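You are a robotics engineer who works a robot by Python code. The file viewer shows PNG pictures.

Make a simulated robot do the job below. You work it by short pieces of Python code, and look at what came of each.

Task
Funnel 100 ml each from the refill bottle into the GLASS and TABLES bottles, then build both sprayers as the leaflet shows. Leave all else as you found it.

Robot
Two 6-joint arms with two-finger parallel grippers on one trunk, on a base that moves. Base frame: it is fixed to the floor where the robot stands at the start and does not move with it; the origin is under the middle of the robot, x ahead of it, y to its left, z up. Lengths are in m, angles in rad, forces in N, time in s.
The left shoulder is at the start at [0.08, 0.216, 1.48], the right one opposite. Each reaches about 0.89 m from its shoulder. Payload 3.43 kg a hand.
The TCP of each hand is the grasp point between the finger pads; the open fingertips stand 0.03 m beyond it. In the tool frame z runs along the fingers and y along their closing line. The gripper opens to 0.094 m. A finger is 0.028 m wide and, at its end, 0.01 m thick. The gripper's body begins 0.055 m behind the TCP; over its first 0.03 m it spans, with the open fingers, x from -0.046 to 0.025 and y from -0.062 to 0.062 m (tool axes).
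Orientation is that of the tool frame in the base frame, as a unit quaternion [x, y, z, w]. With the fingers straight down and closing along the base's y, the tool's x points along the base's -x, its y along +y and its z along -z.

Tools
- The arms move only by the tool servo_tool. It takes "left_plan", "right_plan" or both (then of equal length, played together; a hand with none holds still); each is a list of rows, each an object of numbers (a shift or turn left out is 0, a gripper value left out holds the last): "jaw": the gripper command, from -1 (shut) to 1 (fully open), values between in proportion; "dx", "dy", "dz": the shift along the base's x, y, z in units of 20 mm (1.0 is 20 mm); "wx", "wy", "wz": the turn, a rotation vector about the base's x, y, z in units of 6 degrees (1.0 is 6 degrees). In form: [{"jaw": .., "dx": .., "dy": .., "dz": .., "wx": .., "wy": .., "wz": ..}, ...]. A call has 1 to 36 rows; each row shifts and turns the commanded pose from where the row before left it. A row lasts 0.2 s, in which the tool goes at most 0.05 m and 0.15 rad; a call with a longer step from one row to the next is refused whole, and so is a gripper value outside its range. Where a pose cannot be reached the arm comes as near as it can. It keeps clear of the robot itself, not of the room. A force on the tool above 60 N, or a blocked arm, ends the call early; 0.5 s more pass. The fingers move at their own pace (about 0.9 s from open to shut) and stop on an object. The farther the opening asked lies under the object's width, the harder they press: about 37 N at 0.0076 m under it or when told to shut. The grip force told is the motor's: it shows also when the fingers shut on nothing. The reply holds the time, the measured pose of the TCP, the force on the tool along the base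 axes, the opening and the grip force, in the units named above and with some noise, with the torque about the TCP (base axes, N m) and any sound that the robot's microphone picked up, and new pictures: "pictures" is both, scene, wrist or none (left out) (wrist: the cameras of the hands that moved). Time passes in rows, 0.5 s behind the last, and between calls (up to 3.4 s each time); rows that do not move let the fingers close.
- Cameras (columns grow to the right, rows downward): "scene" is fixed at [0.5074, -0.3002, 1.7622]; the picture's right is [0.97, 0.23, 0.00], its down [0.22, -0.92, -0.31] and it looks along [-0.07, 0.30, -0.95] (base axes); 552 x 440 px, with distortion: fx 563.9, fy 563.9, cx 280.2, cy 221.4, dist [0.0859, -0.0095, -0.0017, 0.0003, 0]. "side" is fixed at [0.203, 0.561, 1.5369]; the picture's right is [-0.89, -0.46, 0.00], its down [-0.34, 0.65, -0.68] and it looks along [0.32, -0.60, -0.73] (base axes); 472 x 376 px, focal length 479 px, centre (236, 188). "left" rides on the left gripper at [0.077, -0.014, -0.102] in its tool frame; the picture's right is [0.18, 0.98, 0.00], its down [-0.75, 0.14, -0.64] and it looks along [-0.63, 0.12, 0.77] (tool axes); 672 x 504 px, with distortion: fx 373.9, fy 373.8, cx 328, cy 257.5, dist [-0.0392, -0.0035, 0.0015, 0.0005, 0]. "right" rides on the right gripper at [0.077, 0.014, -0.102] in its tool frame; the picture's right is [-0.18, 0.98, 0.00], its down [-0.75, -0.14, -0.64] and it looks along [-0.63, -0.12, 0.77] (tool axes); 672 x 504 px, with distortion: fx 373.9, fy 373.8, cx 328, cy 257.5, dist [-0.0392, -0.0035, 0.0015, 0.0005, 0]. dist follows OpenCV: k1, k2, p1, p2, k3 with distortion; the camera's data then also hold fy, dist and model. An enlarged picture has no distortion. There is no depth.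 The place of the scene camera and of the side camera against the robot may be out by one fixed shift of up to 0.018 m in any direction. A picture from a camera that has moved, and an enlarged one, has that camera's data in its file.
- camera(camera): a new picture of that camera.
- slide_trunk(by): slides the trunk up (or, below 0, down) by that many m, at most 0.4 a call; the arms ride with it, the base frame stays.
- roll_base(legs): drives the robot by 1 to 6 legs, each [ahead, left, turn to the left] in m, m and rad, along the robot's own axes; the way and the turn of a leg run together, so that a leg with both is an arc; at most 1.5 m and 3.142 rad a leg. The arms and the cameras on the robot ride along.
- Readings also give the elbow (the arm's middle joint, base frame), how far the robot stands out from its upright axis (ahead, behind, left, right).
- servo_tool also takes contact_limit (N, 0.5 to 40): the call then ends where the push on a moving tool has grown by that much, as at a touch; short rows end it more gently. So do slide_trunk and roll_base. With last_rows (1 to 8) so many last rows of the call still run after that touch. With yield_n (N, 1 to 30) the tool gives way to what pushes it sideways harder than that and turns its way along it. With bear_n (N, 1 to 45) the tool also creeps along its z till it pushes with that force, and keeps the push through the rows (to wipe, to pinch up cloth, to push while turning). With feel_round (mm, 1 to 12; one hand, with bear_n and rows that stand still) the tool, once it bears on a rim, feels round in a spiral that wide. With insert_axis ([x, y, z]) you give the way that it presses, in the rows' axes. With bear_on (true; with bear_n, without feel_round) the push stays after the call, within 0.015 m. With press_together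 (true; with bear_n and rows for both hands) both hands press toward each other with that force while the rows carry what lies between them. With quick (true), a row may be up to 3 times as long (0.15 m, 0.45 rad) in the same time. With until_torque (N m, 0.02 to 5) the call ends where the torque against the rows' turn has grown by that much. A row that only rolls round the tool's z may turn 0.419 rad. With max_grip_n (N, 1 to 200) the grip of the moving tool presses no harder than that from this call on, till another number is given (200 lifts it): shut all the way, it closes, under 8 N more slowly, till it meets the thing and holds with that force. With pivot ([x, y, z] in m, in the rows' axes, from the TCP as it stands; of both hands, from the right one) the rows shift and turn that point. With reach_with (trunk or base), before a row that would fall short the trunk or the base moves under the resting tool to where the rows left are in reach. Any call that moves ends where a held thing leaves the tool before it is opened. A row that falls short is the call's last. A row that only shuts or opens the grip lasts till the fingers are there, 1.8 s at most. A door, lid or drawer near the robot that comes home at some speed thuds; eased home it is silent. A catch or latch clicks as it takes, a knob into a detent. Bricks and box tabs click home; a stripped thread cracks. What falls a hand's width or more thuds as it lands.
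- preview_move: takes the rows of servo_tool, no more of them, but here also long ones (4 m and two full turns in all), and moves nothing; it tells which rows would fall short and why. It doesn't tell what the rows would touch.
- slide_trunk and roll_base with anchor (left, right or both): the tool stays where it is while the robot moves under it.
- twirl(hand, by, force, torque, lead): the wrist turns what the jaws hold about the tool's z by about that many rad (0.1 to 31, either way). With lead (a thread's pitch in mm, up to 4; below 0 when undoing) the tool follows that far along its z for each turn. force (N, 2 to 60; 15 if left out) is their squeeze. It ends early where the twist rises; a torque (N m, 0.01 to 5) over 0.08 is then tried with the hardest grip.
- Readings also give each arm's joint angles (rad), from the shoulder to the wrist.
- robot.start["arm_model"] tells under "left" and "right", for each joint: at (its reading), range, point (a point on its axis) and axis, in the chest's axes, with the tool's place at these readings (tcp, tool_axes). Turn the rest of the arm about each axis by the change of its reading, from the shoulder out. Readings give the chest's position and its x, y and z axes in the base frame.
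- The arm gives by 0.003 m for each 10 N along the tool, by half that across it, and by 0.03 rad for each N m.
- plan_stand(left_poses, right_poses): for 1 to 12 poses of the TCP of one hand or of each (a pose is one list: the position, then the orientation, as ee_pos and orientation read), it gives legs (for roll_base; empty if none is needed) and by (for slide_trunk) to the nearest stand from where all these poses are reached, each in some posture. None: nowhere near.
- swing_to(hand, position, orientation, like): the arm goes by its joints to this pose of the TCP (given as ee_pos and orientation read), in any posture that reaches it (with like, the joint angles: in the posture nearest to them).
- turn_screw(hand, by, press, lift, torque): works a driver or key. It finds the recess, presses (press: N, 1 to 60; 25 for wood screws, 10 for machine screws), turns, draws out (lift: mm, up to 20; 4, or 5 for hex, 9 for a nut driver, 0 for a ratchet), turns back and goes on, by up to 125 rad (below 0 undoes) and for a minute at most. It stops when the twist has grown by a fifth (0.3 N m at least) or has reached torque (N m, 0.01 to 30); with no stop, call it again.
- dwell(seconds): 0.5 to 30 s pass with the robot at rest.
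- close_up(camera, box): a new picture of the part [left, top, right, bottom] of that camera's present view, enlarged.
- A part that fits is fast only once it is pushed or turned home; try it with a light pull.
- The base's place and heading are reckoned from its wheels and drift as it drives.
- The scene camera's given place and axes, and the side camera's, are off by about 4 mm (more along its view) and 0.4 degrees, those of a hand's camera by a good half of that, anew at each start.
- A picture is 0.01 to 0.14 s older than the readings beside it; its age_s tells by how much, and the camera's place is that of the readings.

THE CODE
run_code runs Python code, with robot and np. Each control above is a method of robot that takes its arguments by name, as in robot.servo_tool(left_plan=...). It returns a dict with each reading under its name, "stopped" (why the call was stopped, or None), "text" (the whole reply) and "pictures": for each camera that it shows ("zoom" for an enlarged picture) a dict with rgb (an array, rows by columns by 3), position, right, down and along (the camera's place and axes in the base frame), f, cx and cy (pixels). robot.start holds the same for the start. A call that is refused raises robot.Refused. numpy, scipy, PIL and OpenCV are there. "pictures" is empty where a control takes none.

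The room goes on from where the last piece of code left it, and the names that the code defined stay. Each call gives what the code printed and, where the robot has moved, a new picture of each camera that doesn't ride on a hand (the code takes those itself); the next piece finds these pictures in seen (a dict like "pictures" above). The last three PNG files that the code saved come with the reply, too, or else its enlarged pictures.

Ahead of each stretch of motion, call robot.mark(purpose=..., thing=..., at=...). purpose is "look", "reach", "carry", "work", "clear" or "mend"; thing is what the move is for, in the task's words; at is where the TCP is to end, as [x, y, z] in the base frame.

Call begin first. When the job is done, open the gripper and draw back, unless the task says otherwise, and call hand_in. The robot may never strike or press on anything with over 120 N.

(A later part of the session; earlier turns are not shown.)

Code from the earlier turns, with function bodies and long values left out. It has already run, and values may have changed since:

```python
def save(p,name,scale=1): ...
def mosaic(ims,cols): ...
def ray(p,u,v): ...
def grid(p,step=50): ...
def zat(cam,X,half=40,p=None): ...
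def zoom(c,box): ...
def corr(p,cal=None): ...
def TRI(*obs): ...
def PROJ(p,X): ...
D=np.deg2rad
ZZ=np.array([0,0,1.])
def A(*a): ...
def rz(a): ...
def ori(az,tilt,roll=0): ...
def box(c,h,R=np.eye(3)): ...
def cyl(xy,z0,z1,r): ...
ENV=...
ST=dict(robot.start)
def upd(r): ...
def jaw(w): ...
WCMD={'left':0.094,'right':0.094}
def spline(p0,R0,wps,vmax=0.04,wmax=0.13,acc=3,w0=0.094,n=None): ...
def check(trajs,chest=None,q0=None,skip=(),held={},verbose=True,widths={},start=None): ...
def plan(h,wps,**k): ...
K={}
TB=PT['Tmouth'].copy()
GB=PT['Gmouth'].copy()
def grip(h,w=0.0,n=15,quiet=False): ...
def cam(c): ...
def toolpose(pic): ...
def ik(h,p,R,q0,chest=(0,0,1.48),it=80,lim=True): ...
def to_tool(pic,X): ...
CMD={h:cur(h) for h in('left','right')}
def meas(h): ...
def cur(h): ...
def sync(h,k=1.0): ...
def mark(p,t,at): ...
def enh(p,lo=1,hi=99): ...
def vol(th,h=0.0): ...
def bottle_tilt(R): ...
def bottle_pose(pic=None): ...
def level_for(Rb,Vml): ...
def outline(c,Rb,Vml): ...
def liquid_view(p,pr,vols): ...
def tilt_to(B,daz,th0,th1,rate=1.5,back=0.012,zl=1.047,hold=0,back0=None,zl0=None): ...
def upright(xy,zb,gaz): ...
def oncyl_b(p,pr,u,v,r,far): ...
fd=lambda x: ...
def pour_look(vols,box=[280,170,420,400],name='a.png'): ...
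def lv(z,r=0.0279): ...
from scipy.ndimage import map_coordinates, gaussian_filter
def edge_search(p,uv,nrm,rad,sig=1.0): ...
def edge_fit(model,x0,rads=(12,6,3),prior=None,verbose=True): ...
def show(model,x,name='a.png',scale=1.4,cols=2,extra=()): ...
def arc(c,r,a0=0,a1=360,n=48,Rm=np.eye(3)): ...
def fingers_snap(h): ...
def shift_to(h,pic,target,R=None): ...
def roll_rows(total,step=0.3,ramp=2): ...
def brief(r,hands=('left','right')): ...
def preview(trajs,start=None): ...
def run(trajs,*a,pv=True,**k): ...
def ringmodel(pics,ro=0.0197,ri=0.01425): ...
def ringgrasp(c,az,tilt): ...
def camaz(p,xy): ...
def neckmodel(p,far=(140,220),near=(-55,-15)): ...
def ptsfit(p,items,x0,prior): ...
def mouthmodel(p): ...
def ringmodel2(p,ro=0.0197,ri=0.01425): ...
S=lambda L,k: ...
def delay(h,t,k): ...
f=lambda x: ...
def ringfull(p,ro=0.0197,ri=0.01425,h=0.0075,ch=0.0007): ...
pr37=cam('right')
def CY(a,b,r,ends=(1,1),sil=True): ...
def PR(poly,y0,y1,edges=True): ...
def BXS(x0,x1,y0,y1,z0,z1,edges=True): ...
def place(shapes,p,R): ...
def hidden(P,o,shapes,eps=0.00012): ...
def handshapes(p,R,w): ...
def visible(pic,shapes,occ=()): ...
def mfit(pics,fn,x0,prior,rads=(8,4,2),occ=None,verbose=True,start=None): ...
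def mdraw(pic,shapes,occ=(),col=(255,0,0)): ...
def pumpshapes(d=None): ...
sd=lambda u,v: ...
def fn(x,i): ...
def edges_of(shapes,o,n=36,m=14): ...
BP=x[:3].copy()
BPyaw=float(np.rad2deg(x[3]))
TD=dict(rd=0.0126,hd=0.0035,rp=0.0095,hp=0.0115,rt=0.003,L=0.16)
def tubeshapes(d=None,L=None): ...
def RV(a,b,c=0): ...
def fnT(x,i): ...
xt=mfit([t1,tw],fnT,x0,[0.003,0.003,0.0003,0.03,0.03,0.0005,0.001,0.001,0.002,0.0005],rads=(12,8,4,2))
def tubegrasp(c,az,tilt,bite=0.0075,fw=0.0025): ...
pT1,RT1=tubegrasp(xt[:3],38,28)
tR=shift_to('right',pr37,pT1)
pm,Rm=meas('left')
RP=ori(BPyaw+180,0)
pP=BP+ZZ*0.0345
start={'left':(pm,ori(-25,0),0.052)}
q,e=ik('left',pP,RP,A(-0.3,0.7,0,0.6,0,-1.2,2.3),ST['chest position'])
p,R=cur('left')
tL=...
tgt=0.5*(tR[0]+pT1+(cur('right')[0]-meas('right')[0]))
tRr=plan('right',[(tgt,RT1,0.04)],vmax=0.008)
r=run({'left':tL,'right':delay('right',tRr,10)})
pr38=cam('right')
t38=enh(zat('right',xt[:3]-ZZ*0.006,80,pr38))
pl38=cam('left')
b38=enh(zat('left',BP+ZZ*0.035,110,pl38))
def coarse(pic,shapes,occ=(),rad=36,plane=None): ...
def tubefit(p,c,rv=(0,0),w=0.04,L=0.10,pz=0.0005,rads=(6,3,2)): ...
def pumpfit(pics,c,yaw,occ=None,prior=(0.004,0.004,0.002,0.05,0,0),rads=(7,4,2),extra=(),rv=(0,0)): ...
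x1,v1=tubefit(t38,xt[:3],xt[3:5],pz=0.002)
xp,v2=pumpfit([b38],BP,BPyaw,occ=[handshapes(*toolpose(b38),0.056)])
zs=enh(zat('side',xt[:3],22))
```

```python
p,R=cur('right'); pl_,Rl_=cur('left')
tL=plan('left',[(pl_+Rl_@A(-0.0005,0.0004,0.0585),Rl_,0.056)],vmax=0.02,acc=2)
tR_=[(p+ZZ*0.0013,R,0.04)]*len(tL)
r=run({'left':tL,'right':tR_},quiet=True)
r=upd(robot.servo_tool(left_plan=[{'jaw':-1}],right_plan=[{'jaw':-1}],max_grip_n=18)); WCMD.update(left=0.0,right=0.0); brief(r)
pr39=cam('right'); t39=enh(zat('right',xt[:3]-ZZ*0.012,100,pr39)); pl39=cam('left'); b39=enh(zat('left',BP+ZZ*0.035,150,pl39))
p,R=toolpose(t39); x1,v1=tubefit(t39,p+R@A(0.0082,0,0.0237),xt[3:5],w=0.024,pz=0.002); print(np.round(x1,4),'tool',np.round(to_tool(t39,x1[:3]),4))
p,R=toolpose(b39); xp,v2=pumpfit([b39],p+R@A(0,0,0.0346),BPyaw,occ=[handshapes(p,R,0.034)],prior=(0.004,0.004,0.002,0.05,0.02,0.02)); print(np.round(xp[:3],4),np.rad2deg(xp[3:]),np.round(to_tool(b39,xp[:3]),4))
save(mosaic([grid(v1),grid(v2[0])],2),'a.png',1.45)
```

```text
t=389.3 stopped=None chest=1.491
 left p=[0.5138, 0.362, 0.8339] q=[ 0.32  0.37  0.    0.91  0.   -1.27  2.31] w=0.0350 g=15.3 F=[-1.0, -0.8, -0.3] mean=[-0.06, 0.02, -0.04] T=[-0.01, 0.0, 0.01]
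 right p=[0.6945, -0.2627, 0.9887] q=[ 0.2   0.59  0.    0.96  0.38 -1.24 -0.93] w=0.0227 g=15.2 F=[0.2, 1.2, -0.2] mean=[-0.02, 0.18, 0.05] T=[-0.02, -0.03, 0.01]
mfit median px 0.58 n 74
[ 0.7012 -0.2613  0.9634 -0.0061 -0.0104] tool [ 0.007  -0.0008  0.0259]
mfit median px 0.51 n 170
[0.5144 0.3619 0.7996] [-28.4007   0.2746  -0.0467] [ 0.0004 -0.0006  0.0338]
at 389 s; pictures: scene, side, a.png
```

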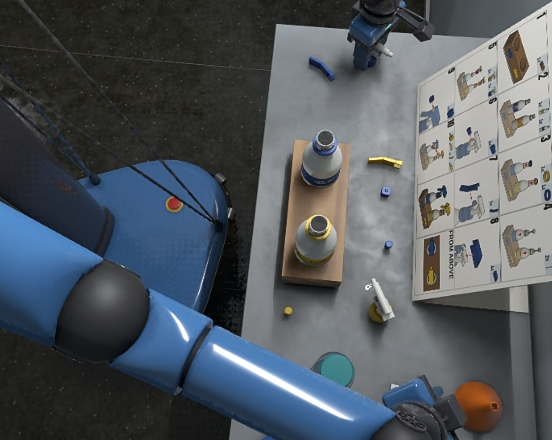

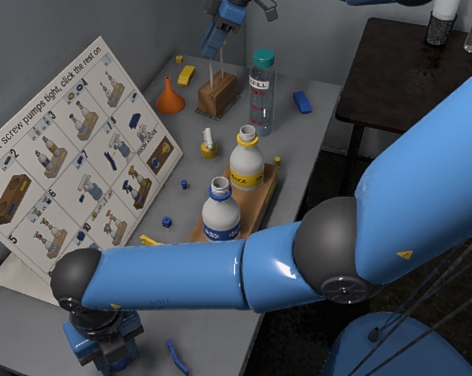

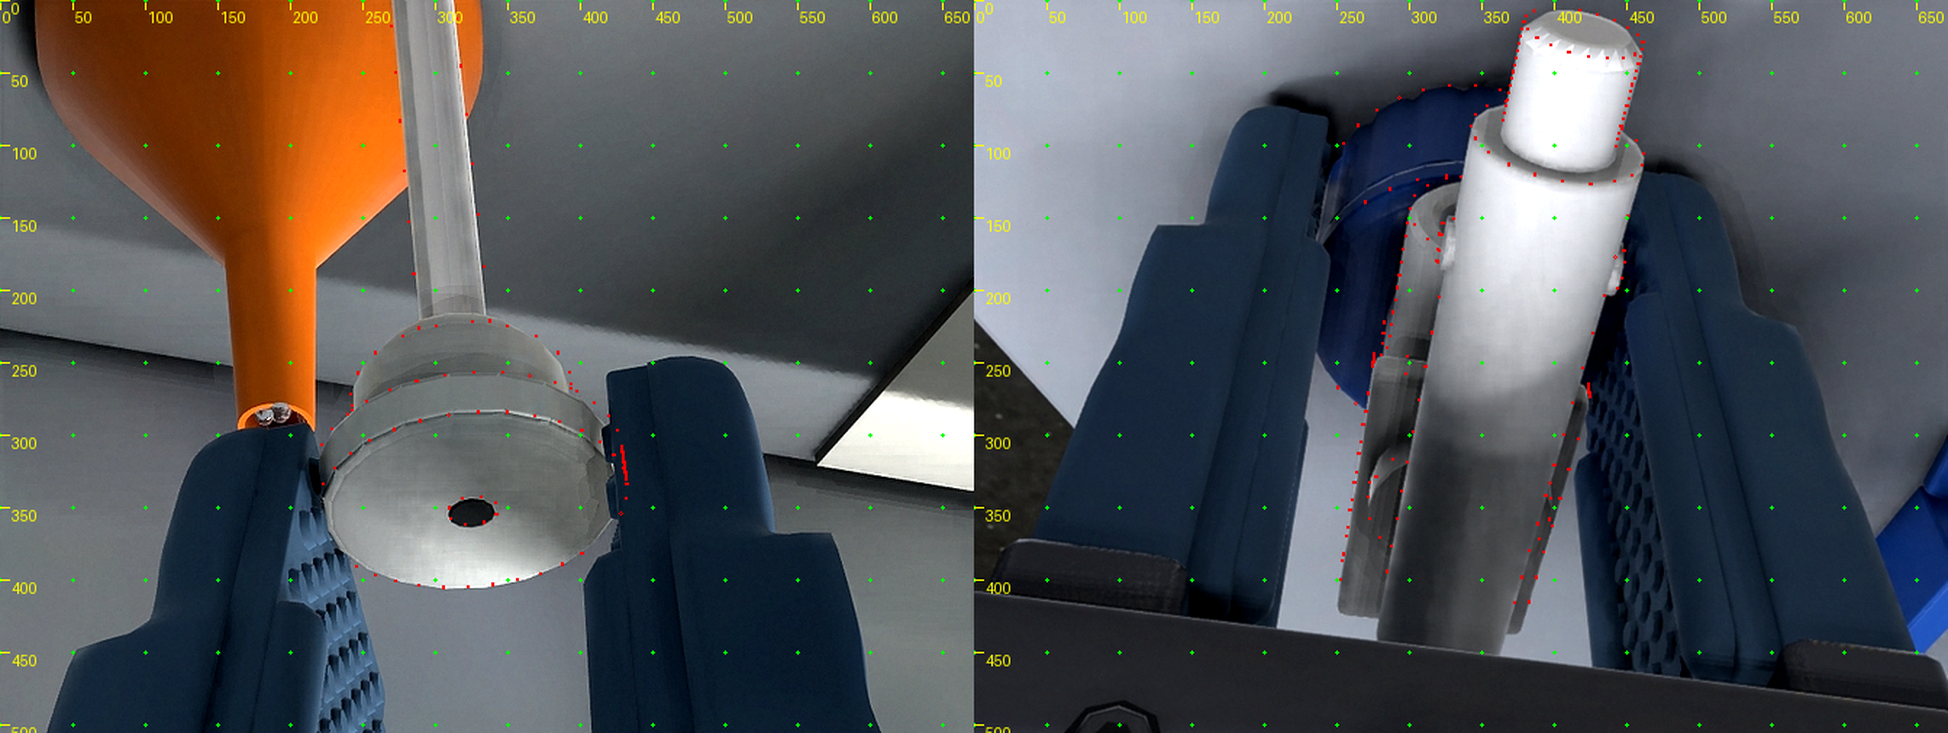

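```python
tbR=A(0.0076,-0.0008,0.0248); bpL=A(0.0004,-0.0006,0.0338)
p,R=cur('right'); dn=R.T@A(0,0,-1)
heldT=np.array([tbR+dn*t for t in np.linspace(0.01,0.16,16)])
Rt=rz(25-38)@R; hov=TB+ZZ*0.172-Rt@tbR
tr={'right':plan('right',[(p+A(0,0.0005,0.04),R),(p+A(0,0.001,0.085),R),(A(0.64,-0.19,1.155),None),(A(0.54,-0.09,1.18),rz(-10)@R),(hov+ZZ*0.006,Rt),(hov,Rt)],vmax=0.04)}
ENV.pop('tube1'); ENV.pop('tube1h')
check(tr,widths={'right':0.023},held={'right':heldT},skip=('holder','table')); print(preview(tr))
for t in tr['right'][:6]: print(np.round(t[0],4))
```

```text
rows 13 {'right': {'err': 0.0, 'dq': 0.15, 'marg': 0.07, 'err_i': 12, 'dq_i': 4, 'j': (5, 11)}} armarm (0.2829, 'leftelbow', 'rightbody', 12)
  near: [('r', 'Tneck', 0.0109, 'held', 12), ('r', 'tube2h', 0.02, 'finger', 0), ('r', 'Tfl', 0.0284, 'held', 12), ('r', 'tube2', 0.0294, 'finger', 0), ('r', 'Tsh', 0.0514, 'held', 12), ('r', 'rcap', 0.0565, 'body', 0), ('r', 'Tbody', 0.0684, 'held', 12)]
  q: {'right': array([-0.37,  0.19,  0.  ,  2.21,  0.03, -1.91, -0.05])}
every row is in reach
[ 0.6951 -0.2629  1.0021]
[ 0.6951 -0.2626  1.0279]
[ 0.6951 -0.2622  1.0666]
[ 0.6883 -0.2523  1.1024]
[ 0.6713 -0.2295  1.1285]
[ 0.6509 -0.2032  1.1481]
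at 389 s; pictures: scene, side
```

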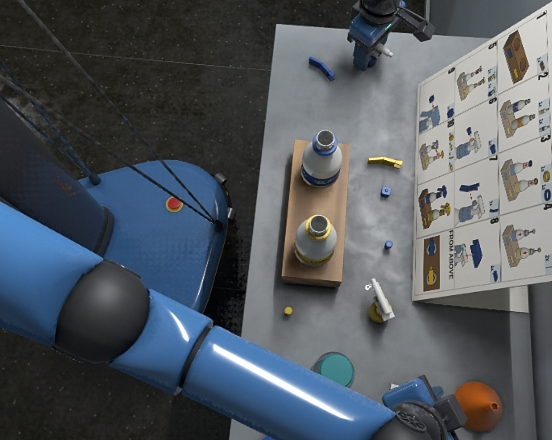

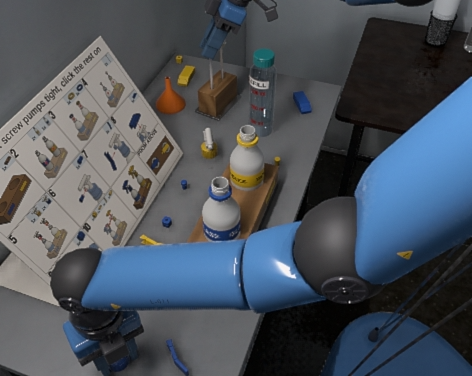

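```python
def carry_tube(B,az,dzh=0.172):
    p,R=cur('right'); az0=np.rad2deg(np.arctan2(R[1,2],R[0,2])); Rt=rz(az-az0)@R; hov=B+ZZ*dzh-Rt@tbR
    first=[(p+ZZ*z,R,0.0) for z in (0.004,0.013,0.028,0.048,0.072)]
    p1=first[-1][0]; mid=0.6*p1+0.4*hov; mid[2]=hov[2]-0.012; m2=0.15*p1+0.85*hov; m2[2]=hov[2]+0.008
    rest=spline(p1,R,[(p1+ZZ*0.03,R),(mid,rz((az-az0)*0.4)@R),(m2,rz((az-az0)*0.85)@R),(hov,Rt)],vmax=0.038,acc=2,w0=0.0)
    return first+rest+[rest[-1]],hov
t,hov=carry_tube(TB,25); tr={'right':t}
check(tr,widths={'right':0.023},held={'right':heldT},skip=('holder','table'))
mark('carry','dip tube',hov)
r=run(tr,jaws=False)
pr40=cam('right'); d40=enh(zat('side',TB+ZZ*0.09,90)); s40=enh(zat('scene',TB+ZZ*0.03,45))
p,R=toolpose(pr40); t40=enh(zat('right',p+R@tbR-ZZ*0.03,120,pr40))
save(mosaic([grid(d40),grid(s40)],2),'a.png',1.75); save(mosaic([pr40['rgb'],t40['rgb']],2),'b.png',1.45)
```

```text
rows 17 {'right': {'err': 0.0, 'dq': 0.15, 'marg': 0.08, 'err_i': 16, 'dq_i': 7, 'j': (5, 13)}} armarm (0.2829, 'leftelbow', 'rightbody', 15)
  near: [('r', 'Tneck', 0.0109, 'held', 15), ('r', 'tube2h', 0.016, 'finger', 0), ('r', 'tube2', 0.0235, 'finger', 0), ('r', 'Tfl', 0.0284, 'held', 15), ('r', 'rcap', 0.0514, 'body', 0), ('r', 'Tsh', 0.0514, 'held', 15), ('r', 'refill', 0.065, 'held', 9)]
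  q: {'right': array([-0.37,  0.19,  0.  ,  2.21,  0.04, -1.91, -0.05])}
t=393.0 stopped=None chest=1.491
 right p=[0.4903, -0.0521, 1.1738] q=[-0.36  0.19  0.    2.22  0.04 -1.92 -0.06] w=0.0220 g=15.8 F=[0.1, 0.0, -0.3] T=[-0.01, 0.02, -0.02]
  off(mm,deg) right [-0.6 -1.4  1.9] [-0.06 -0.13  0.33]
at 393 s; pictures: scene, side, a.png, b.png
```

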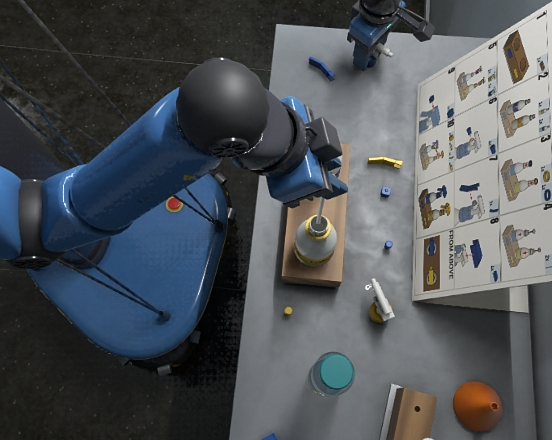

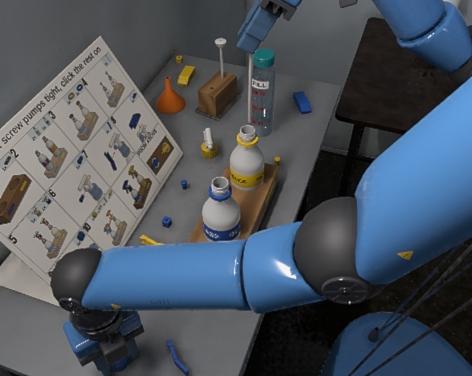

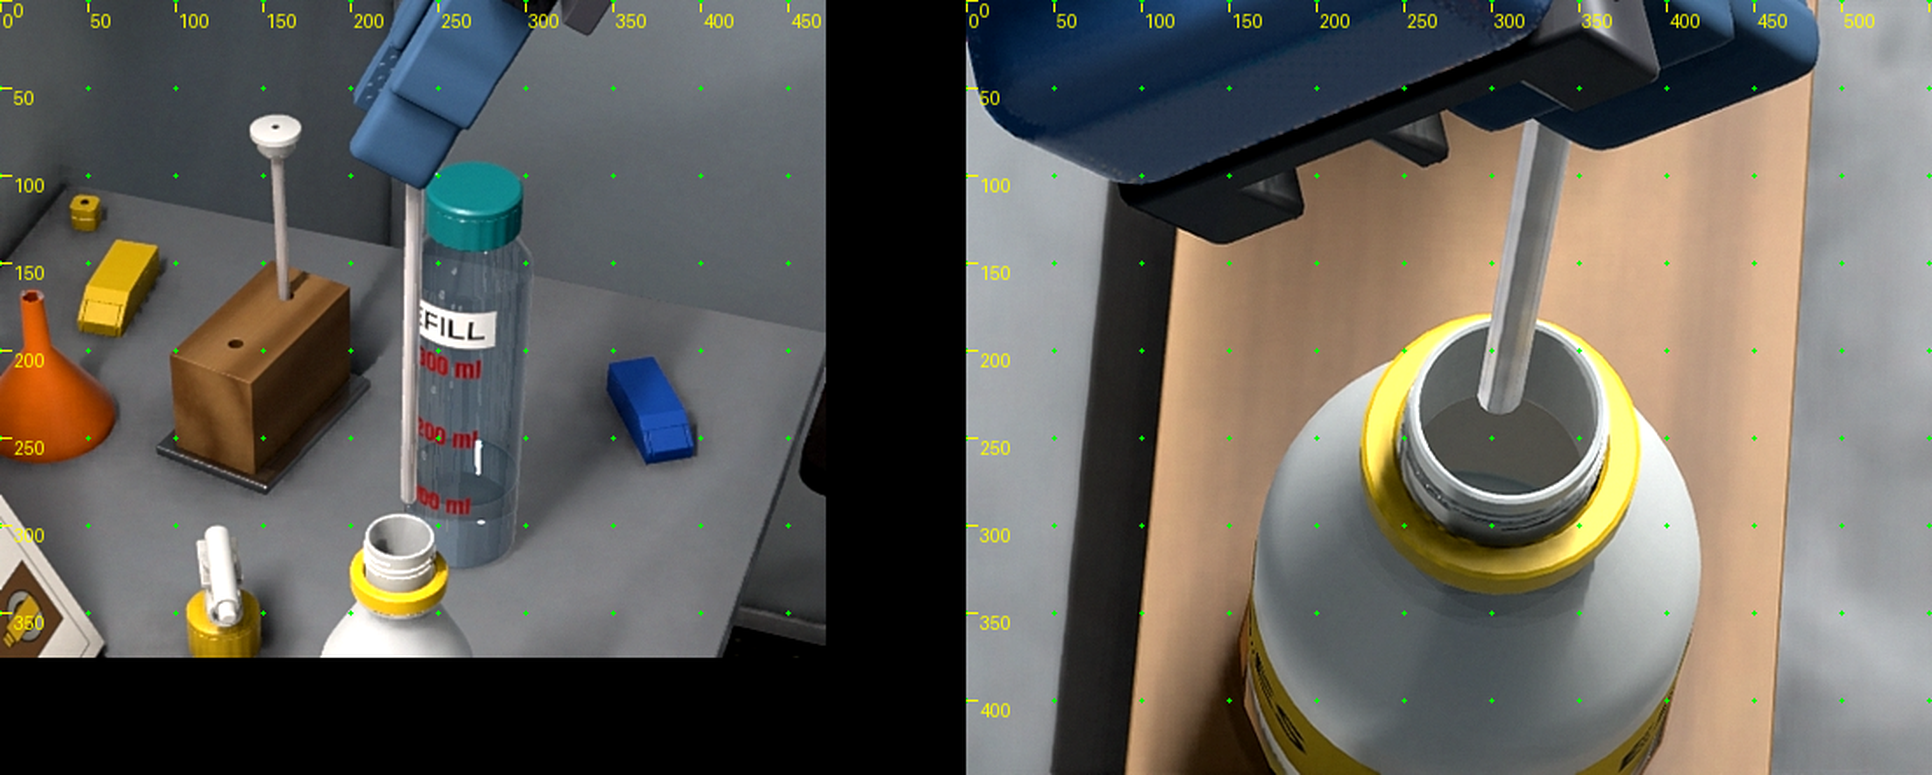

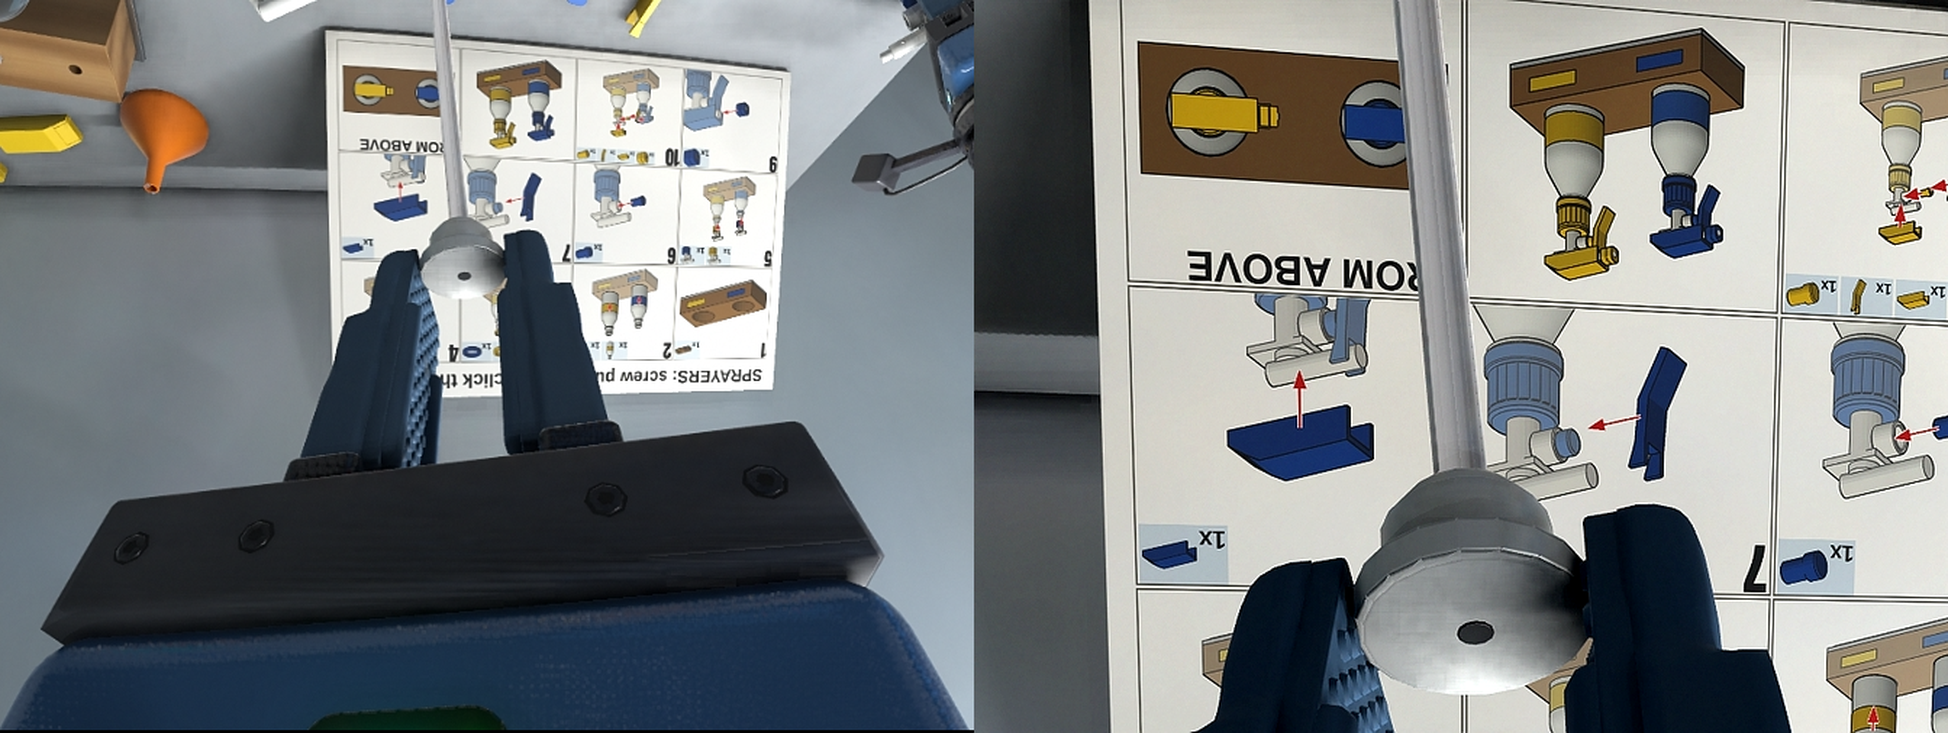

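```python
tip,e=TRI((d40,233,284.5),(s40,306,230)); mo,e2=TRI((d40,228.5,306),(s40,308.5,233)); print(tip,e,mo,e2,np.round((tip-mo)*1000,1))
p,R=toolpose(pr40); print('head',p+R@tbR, meas('right')[0]+meas('right')[1]@tbR)
for k,b in dict(s6=[385,105,475,180],s7=[315,105,405,180],s8=[228,103,318,178],s9=[462,45,552,120],s10=[390,38,480,113],fin=[315,32,405,107],top=[228,35,318,110],s5=[462,110,552,185]).items(): K['lf_'+k]=zoom('right',b)
fl=lambda p:np.ascontiguousarray(p['rgb'][::-1,::-1])
save(mosaic([fl(K['lf_'+k]) for k in('s6','s7','s8')],3),'a.png',1.05); save(mosaic([fl(K['lf_'+k]) for k in('s9','s10','fin')],3),'b.png',1.05); save(mosaic([fl(K['lf_'+k]) for k in('top','s5')],2),'c.png',1.3)
```

```text
[ 0.4952 -0.0528  0.9908] [0.0001615735913127653, 0.00016157359131255183] [ 0.4959 -0.0481  0.9749] [0.0002776300440918023, 0.0002776300440920989] [-0.7 -4.7 15.8]
head [ 0.4956 -0.0513  1.1494] [ 0.4952 -0.0508  1.1483]
at 393 s; pictures: c.png
```

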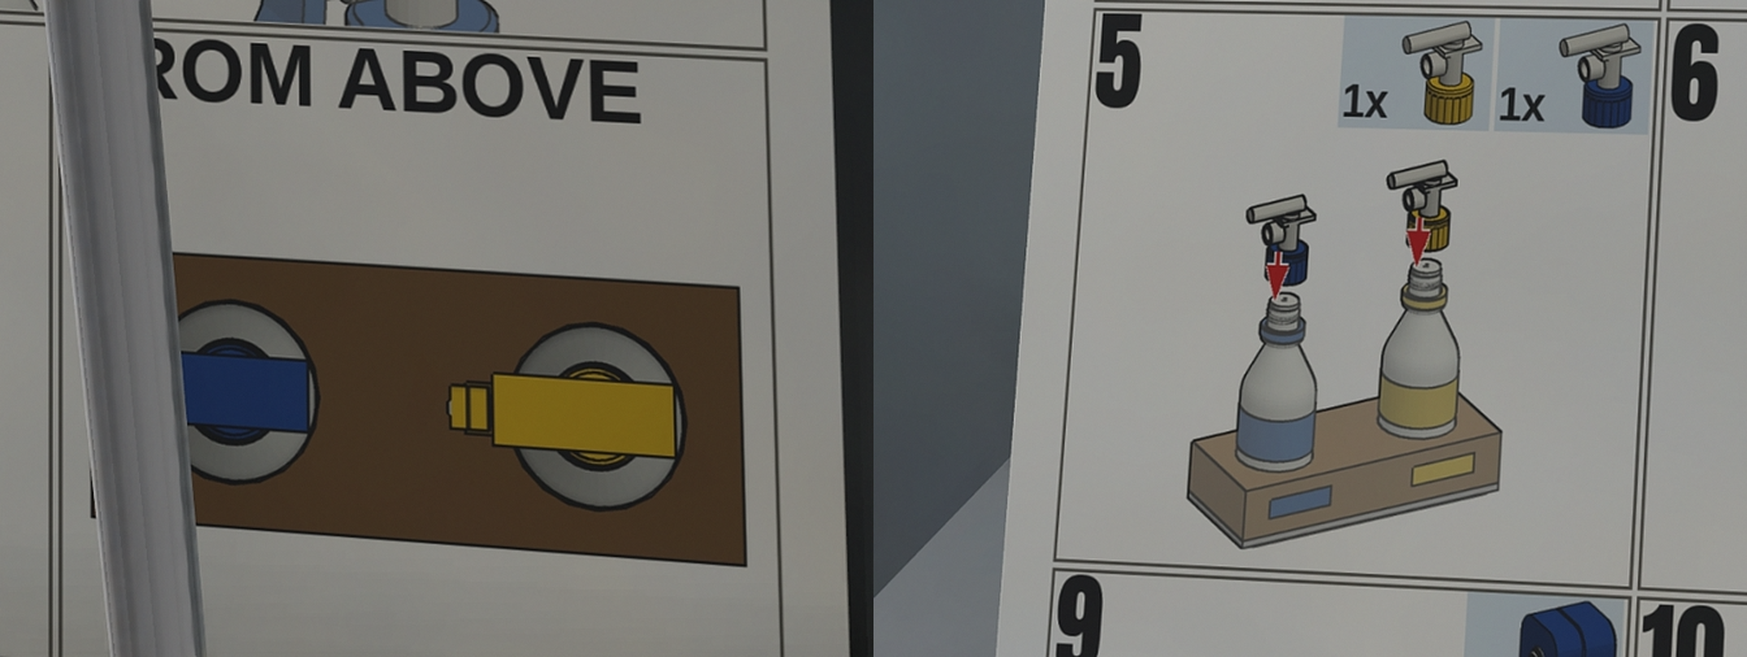

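```python
save(mosaic([fl(K['lf_'+k]) for k in('s6','s7','s8')],3),'b.png',0.98); save(mosaic([fl(K['lf_'+k]) for k in('s9','s10','fin')],3),'c.png',0.98)
p,R=cur('right'); p1=p+A(0.0004,0.0022,0)
tr={'right':plan('right',[(p1-ZZ*0.012,R),(p1-ZZ*0.158,R)],vmax=0.02,acc=2)}; tr['right'].append(tr['right'][-1])
mark('carry','dip tube',p1-ZZ*0.167)
r=run(tr,jaws=False)
pr41=cam('right'); t41=enh(zat('right',TB-ZZ*0.003,100,pr41))
def neckshapes(ring=True):
    S_=[CY((0,0,-0.0245),(0,0,-0.0002),0.0134,ends=(0,1))]
    if ring: S_.append(dict(CY((0,0,-0.0240),(0,0,-0.0180),0.0196),ends=(0,0),sil=False))
    return S_
p,R=toolpose(t41); x1,v1=tubefit(t41,p+R@tbR,(0,0),w=0.024,L=0.02,pz=0.001); print(np.round(x1,4),'tool',np.round(to_tool(t41,x1[:3]),4))
save(grid(mdraw(v1,place(neckshapes(),A(0.4959,-0.0481,0.9745),np.eye(3)),handshapes(p,R,0.024)+place(tubeshapes(),x1[:3],np.eye(3)),col=(0,255,0))),'a.png',2)
```

```text
t=395.4 stopped=None chest=1.491
 right p=[0.492, -0.0492, 1.0149] q=[-0.37 -0.01  0.    1.9   0.03 -1.4  -0.06] w=0.0220 g=16.4 F=[0.4, 0.3, 0.0] T=[-0.05, 0.03, -0.02]
  off(mm,deg) right [ 0.9 -0.3  0.4] [-0.19  0.05 -0.3 ]
mfit median px 0.73 n 73
[ 0.4992 -0.0502  0.9869  0.0107 -0.0057] tool [ 0.0068 -0.002   0.0261]
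at 395 s; pictures: scene, side, b.png, c.png, a.png
```

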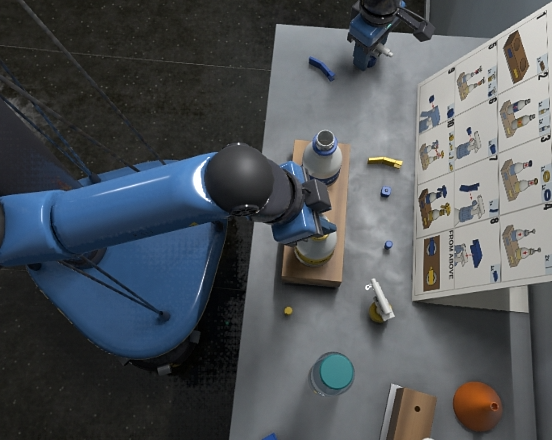

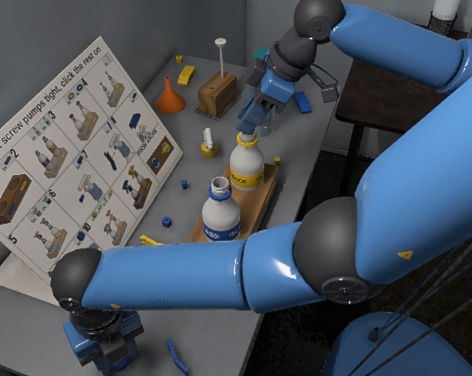

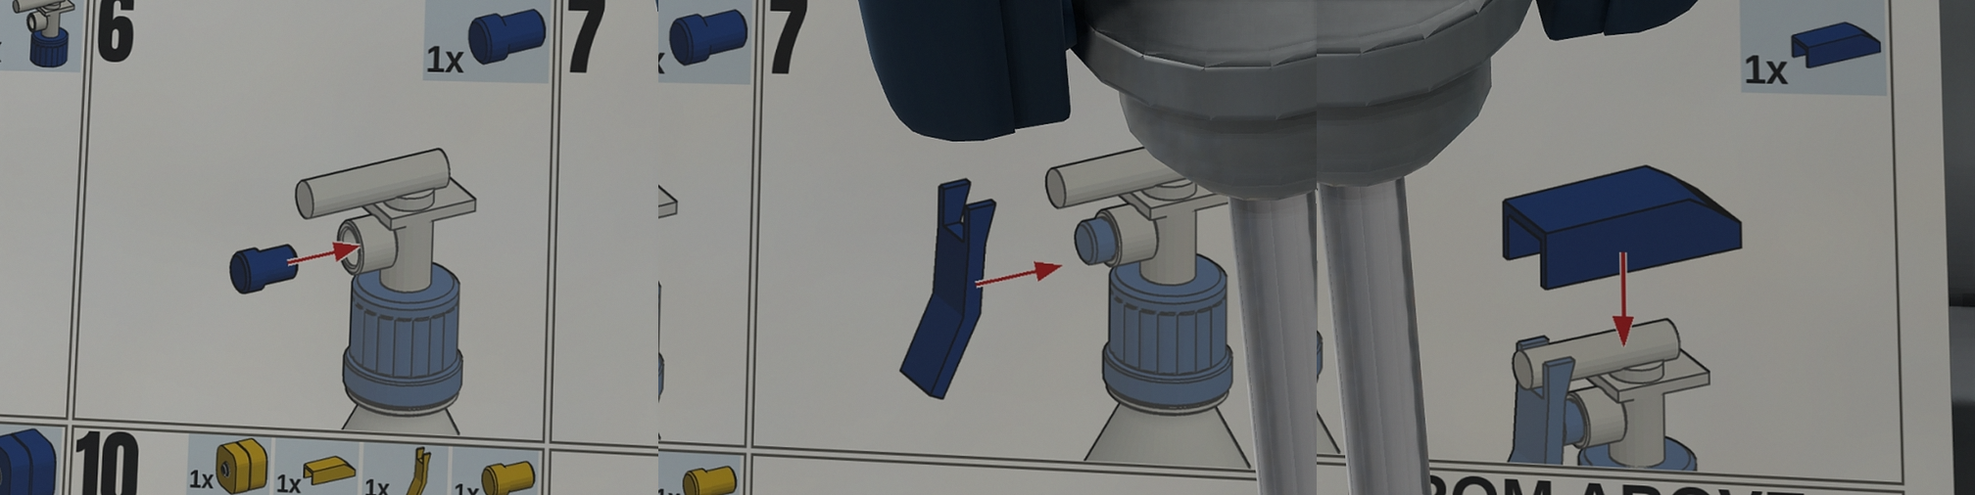

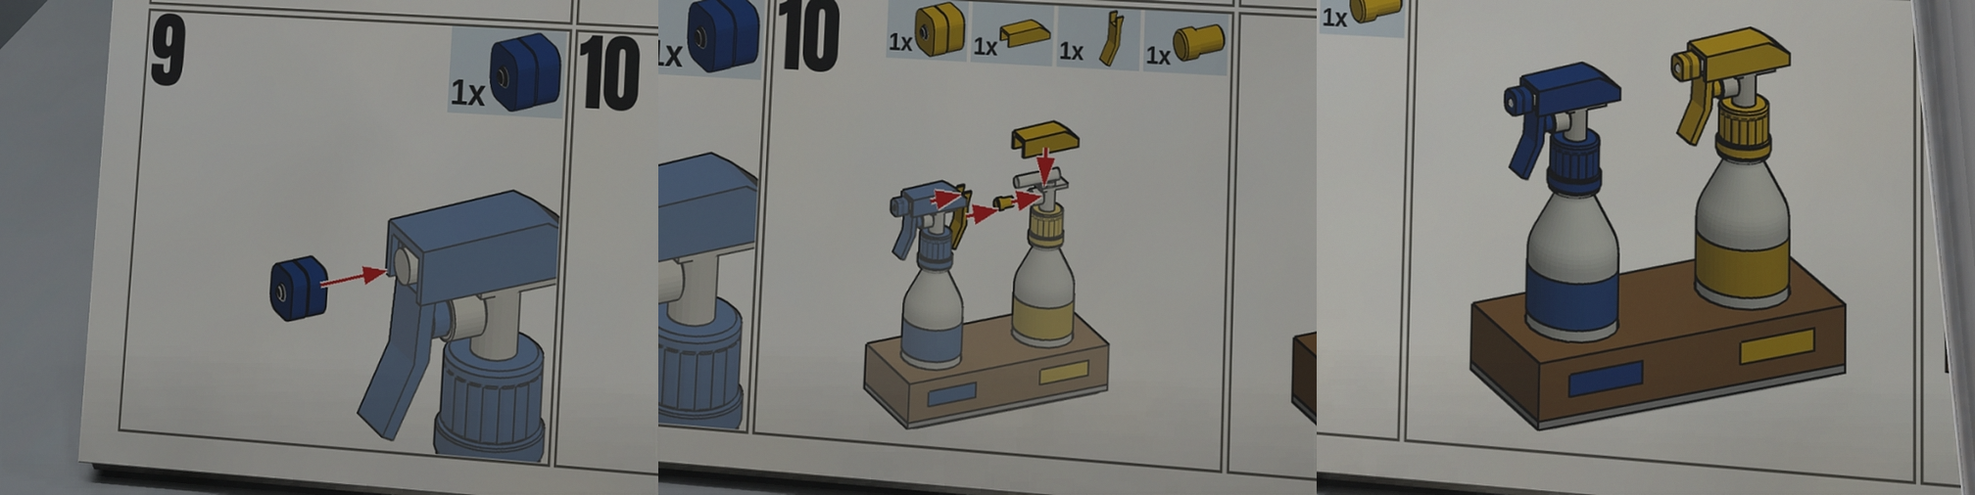

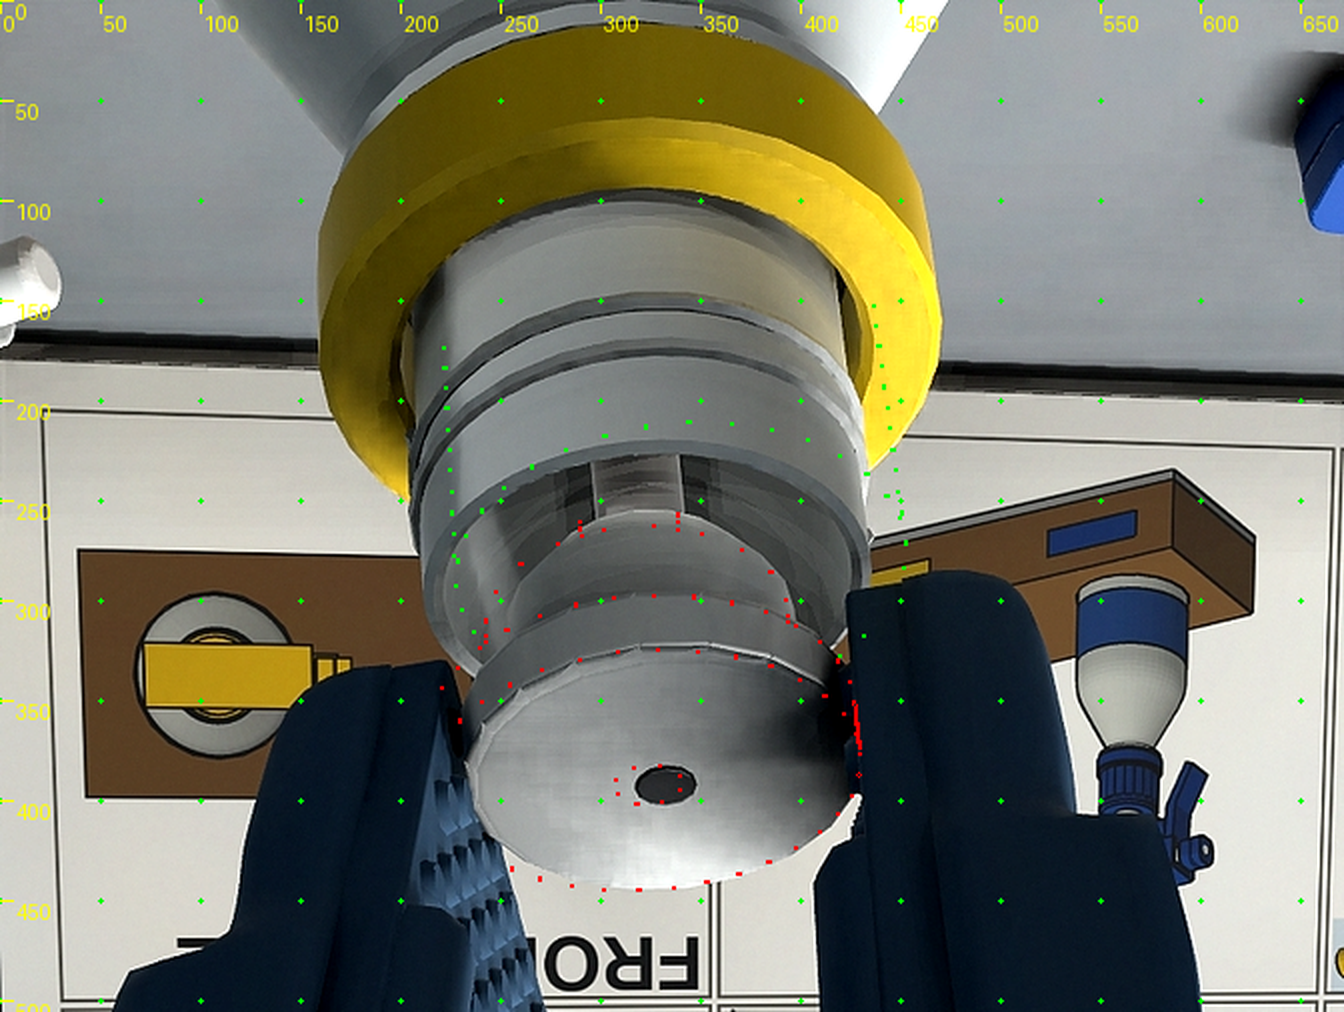

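```python
def neckshapes(r=0.0135):
    return [CY((0,0,-0.0165),(0,0,-0.0001),r,ends=(0,1)),dict(CY((0,0,-0.0010),(0,0,0),r-0.0012,ends=(0,1),sil=False))]
def neckfit(p,c,occ=(),pz=0.001,co=True,rads=(6,3,2)):
    f=lambda x,i:place(neckshapes(),x[:3],np.eye(3)); x0=np.array(c,float)
    if co: x0+=coarse(p,f(x0,0),occ)
    x=mfit([p],f,x0,[0.003,0.003,pz],rads=rads,occ=[occ]); return x,mdraw(p,f(x,0),occ,col=(0,255,0))
p,R=toolpose(t41); hs=handshapes(p,R,0.023)
f=lambda x,i:place(tubeshapes(None,0.018),x[:3],RV(x[3],x[4]))
x1=mfit([t41],f,np.r_[p+R@tbR,0,0],[0.001,0.001,0.0007,0.02,0.02],rads=(4,2),occ=[hs]); print('tube tool',np.round(to_tool(t41,x1[:3]),4))
xn,v=neckfit(t41,A(0.4959,-0.0481,0.9745),hs+f(x1,0),pz=0.002)
print(xn,'neck-tube',np.round((xn-x1[:3])*1000,2), toolpose(t41)[0]-meas('right')[0])
d41=enh(zat('side',TB,20))
save(mosaic([grid(mdraw(v,f(x1,0),hs)),grid(d41)],2),'a.png',1.45)
```

```text
mfit median px 0.47 n 53
tube tool [ 0.0073 -0.0008  0.0251]
mfit median px 0.41 n 73
[ 0.4979 -0.0497  0.9741] neck-tube [ -0.01  -0.14 -13.5 ] [ 0.0007 -0.0018 -0.0017]
at 395 s; pictures: a.png
```

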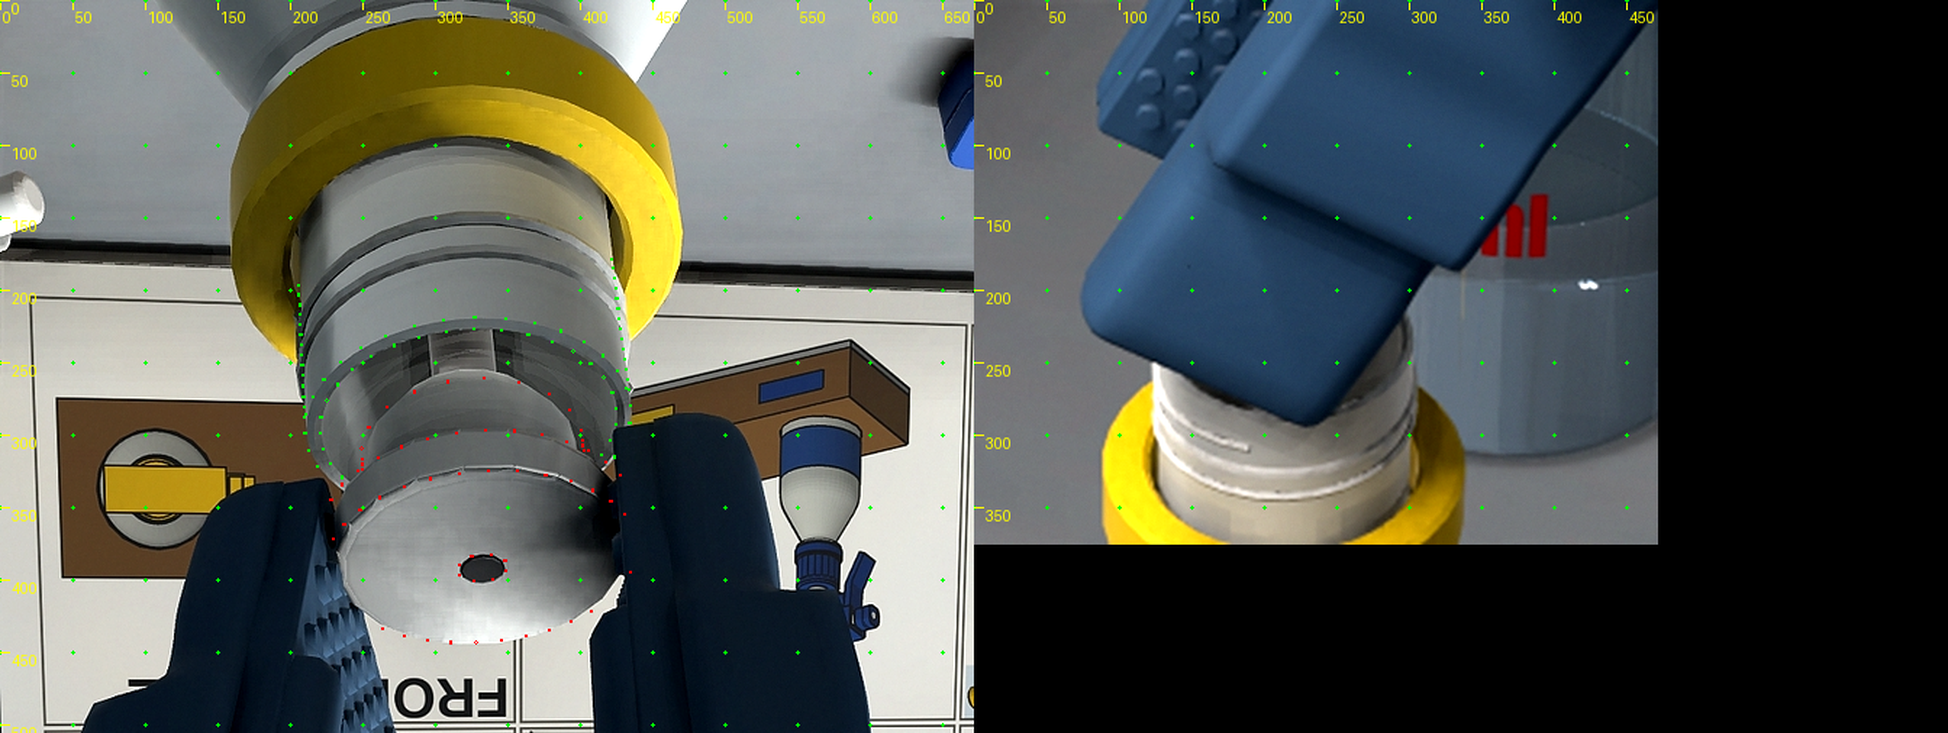

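```python
p,R=cur('right'); pm0=meas('right')[0]
r=run({'right':[(p-ZZ*z,R,0) for z in (0.002,0.004,0.0055,0.007,0.0085,0.010,0.011)]},jaws=False,contact_limit=3)
print('went',np.round((meas('right')[0]-pm0)*1000,1))
za=enh(zat('right',TB-ZZ*0.003,80))
p,R=toolpose(za); hs=handshapes(p,R,0.023)
x1=mfit([za],f,np.r_[p+R@tbR,0,0],[0.001,0.001,0.0007,0.02,0.02],rads=(4,2),occ=[hs]); print('tube tool',np.round(to_tool(za,x1[:3]),4))
xn,v=neckfit(za,x1[:3]-ZZ*0.006,hs+f(x1,0),pz=0.001); print('neck-tube',np.round((xn-x1[:3])*1000,2))
save(grid(mdraw(v,f(x1,0),hs)),'a.png',1.6)
```

```text
t=396.9 stopped=stopped in row 5 (right hand): the force on the tool changed by as much as was asked; the commanded pose now lies on the row's line, as far along as the tool got chest=1.491
 right p=[0.492, -0.0486, 1.0084] q=[-0.37 -0.01  0.    1.88  0.03 -1.39 -0.06] w=0.0220 g=16.4 F=[-1.3, 0.6, 1.0] T=[-0.01, 0.0, 0.0]
 stopped in row 5 (right hand): the force on the tool changed by as much as was asked; the commanded pose now lies on the row's line, as far along as the tool got
  off(mm,deg) right [0.6 0.4 4.8] [-0.13  0.03 -0.21]
went [ 0.   0.6 -6.5]
mfit median px 0.65 n 51
tube tool [ 0.0074 -0.0009  0.025 ]
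mfit median px 0.31 n 59
neck-tube [-0.42 -0.19 -8.82]
at 397 s; pictures: scene, side, a.png
```

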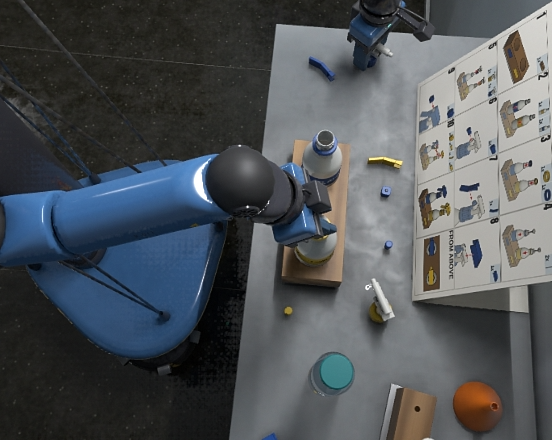

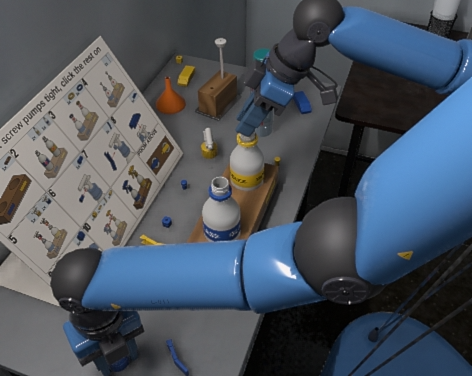

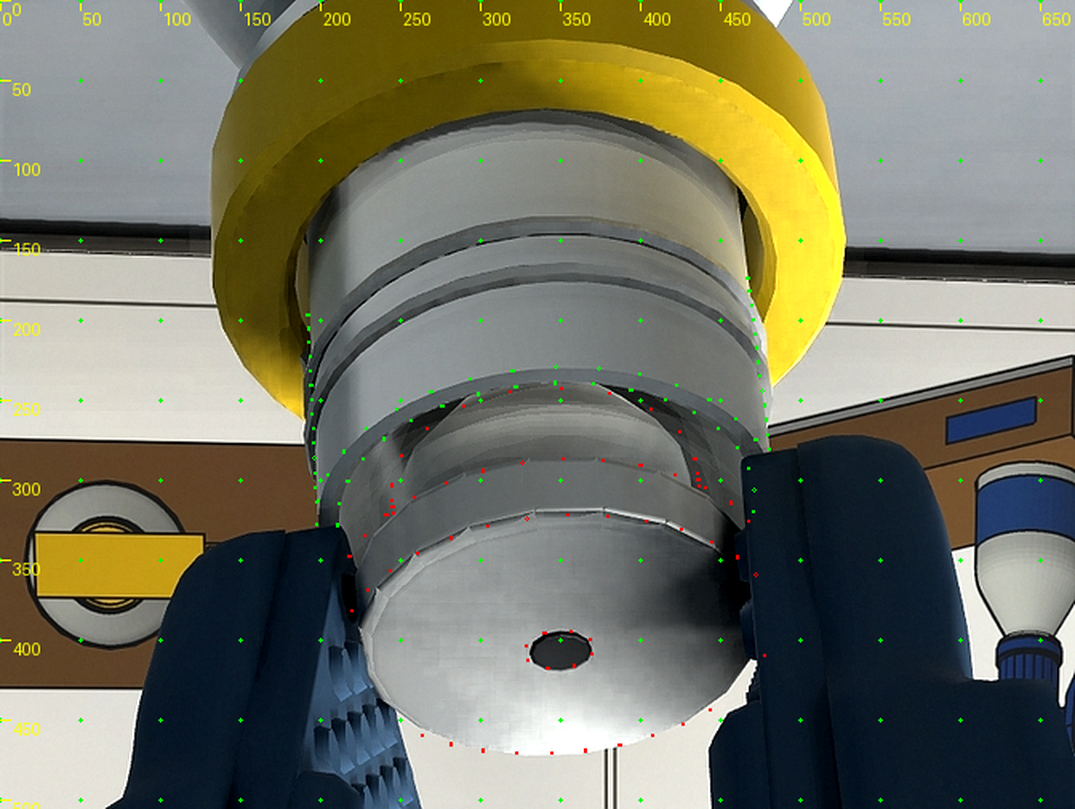

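```python
mark('clear','dip tube',cur('right')[0])
grip('right',0.034,15)
za=enh(zat('right',TB-ZZ*0.003,80)); d=enh(zat('side',TB,20))
save(mosaic([grid(za),grid(d)],2),'a.png',1.45)
```

```text
t=397.7 stopped=None chest=1.491
 right p=[0.4921, -0.0486, 1.0081] q=[-0.37 -0.01  0.    1.88  0.03 -1.39 -0.06] w=0.0337 g=0.0 F=[0.6, -0.1, 1.4] mean=[-0.33, 0.09, 0.5] T=[-0.02, -0.01, 0.04]
at 398 s; pictures: scene, side, a.png
```

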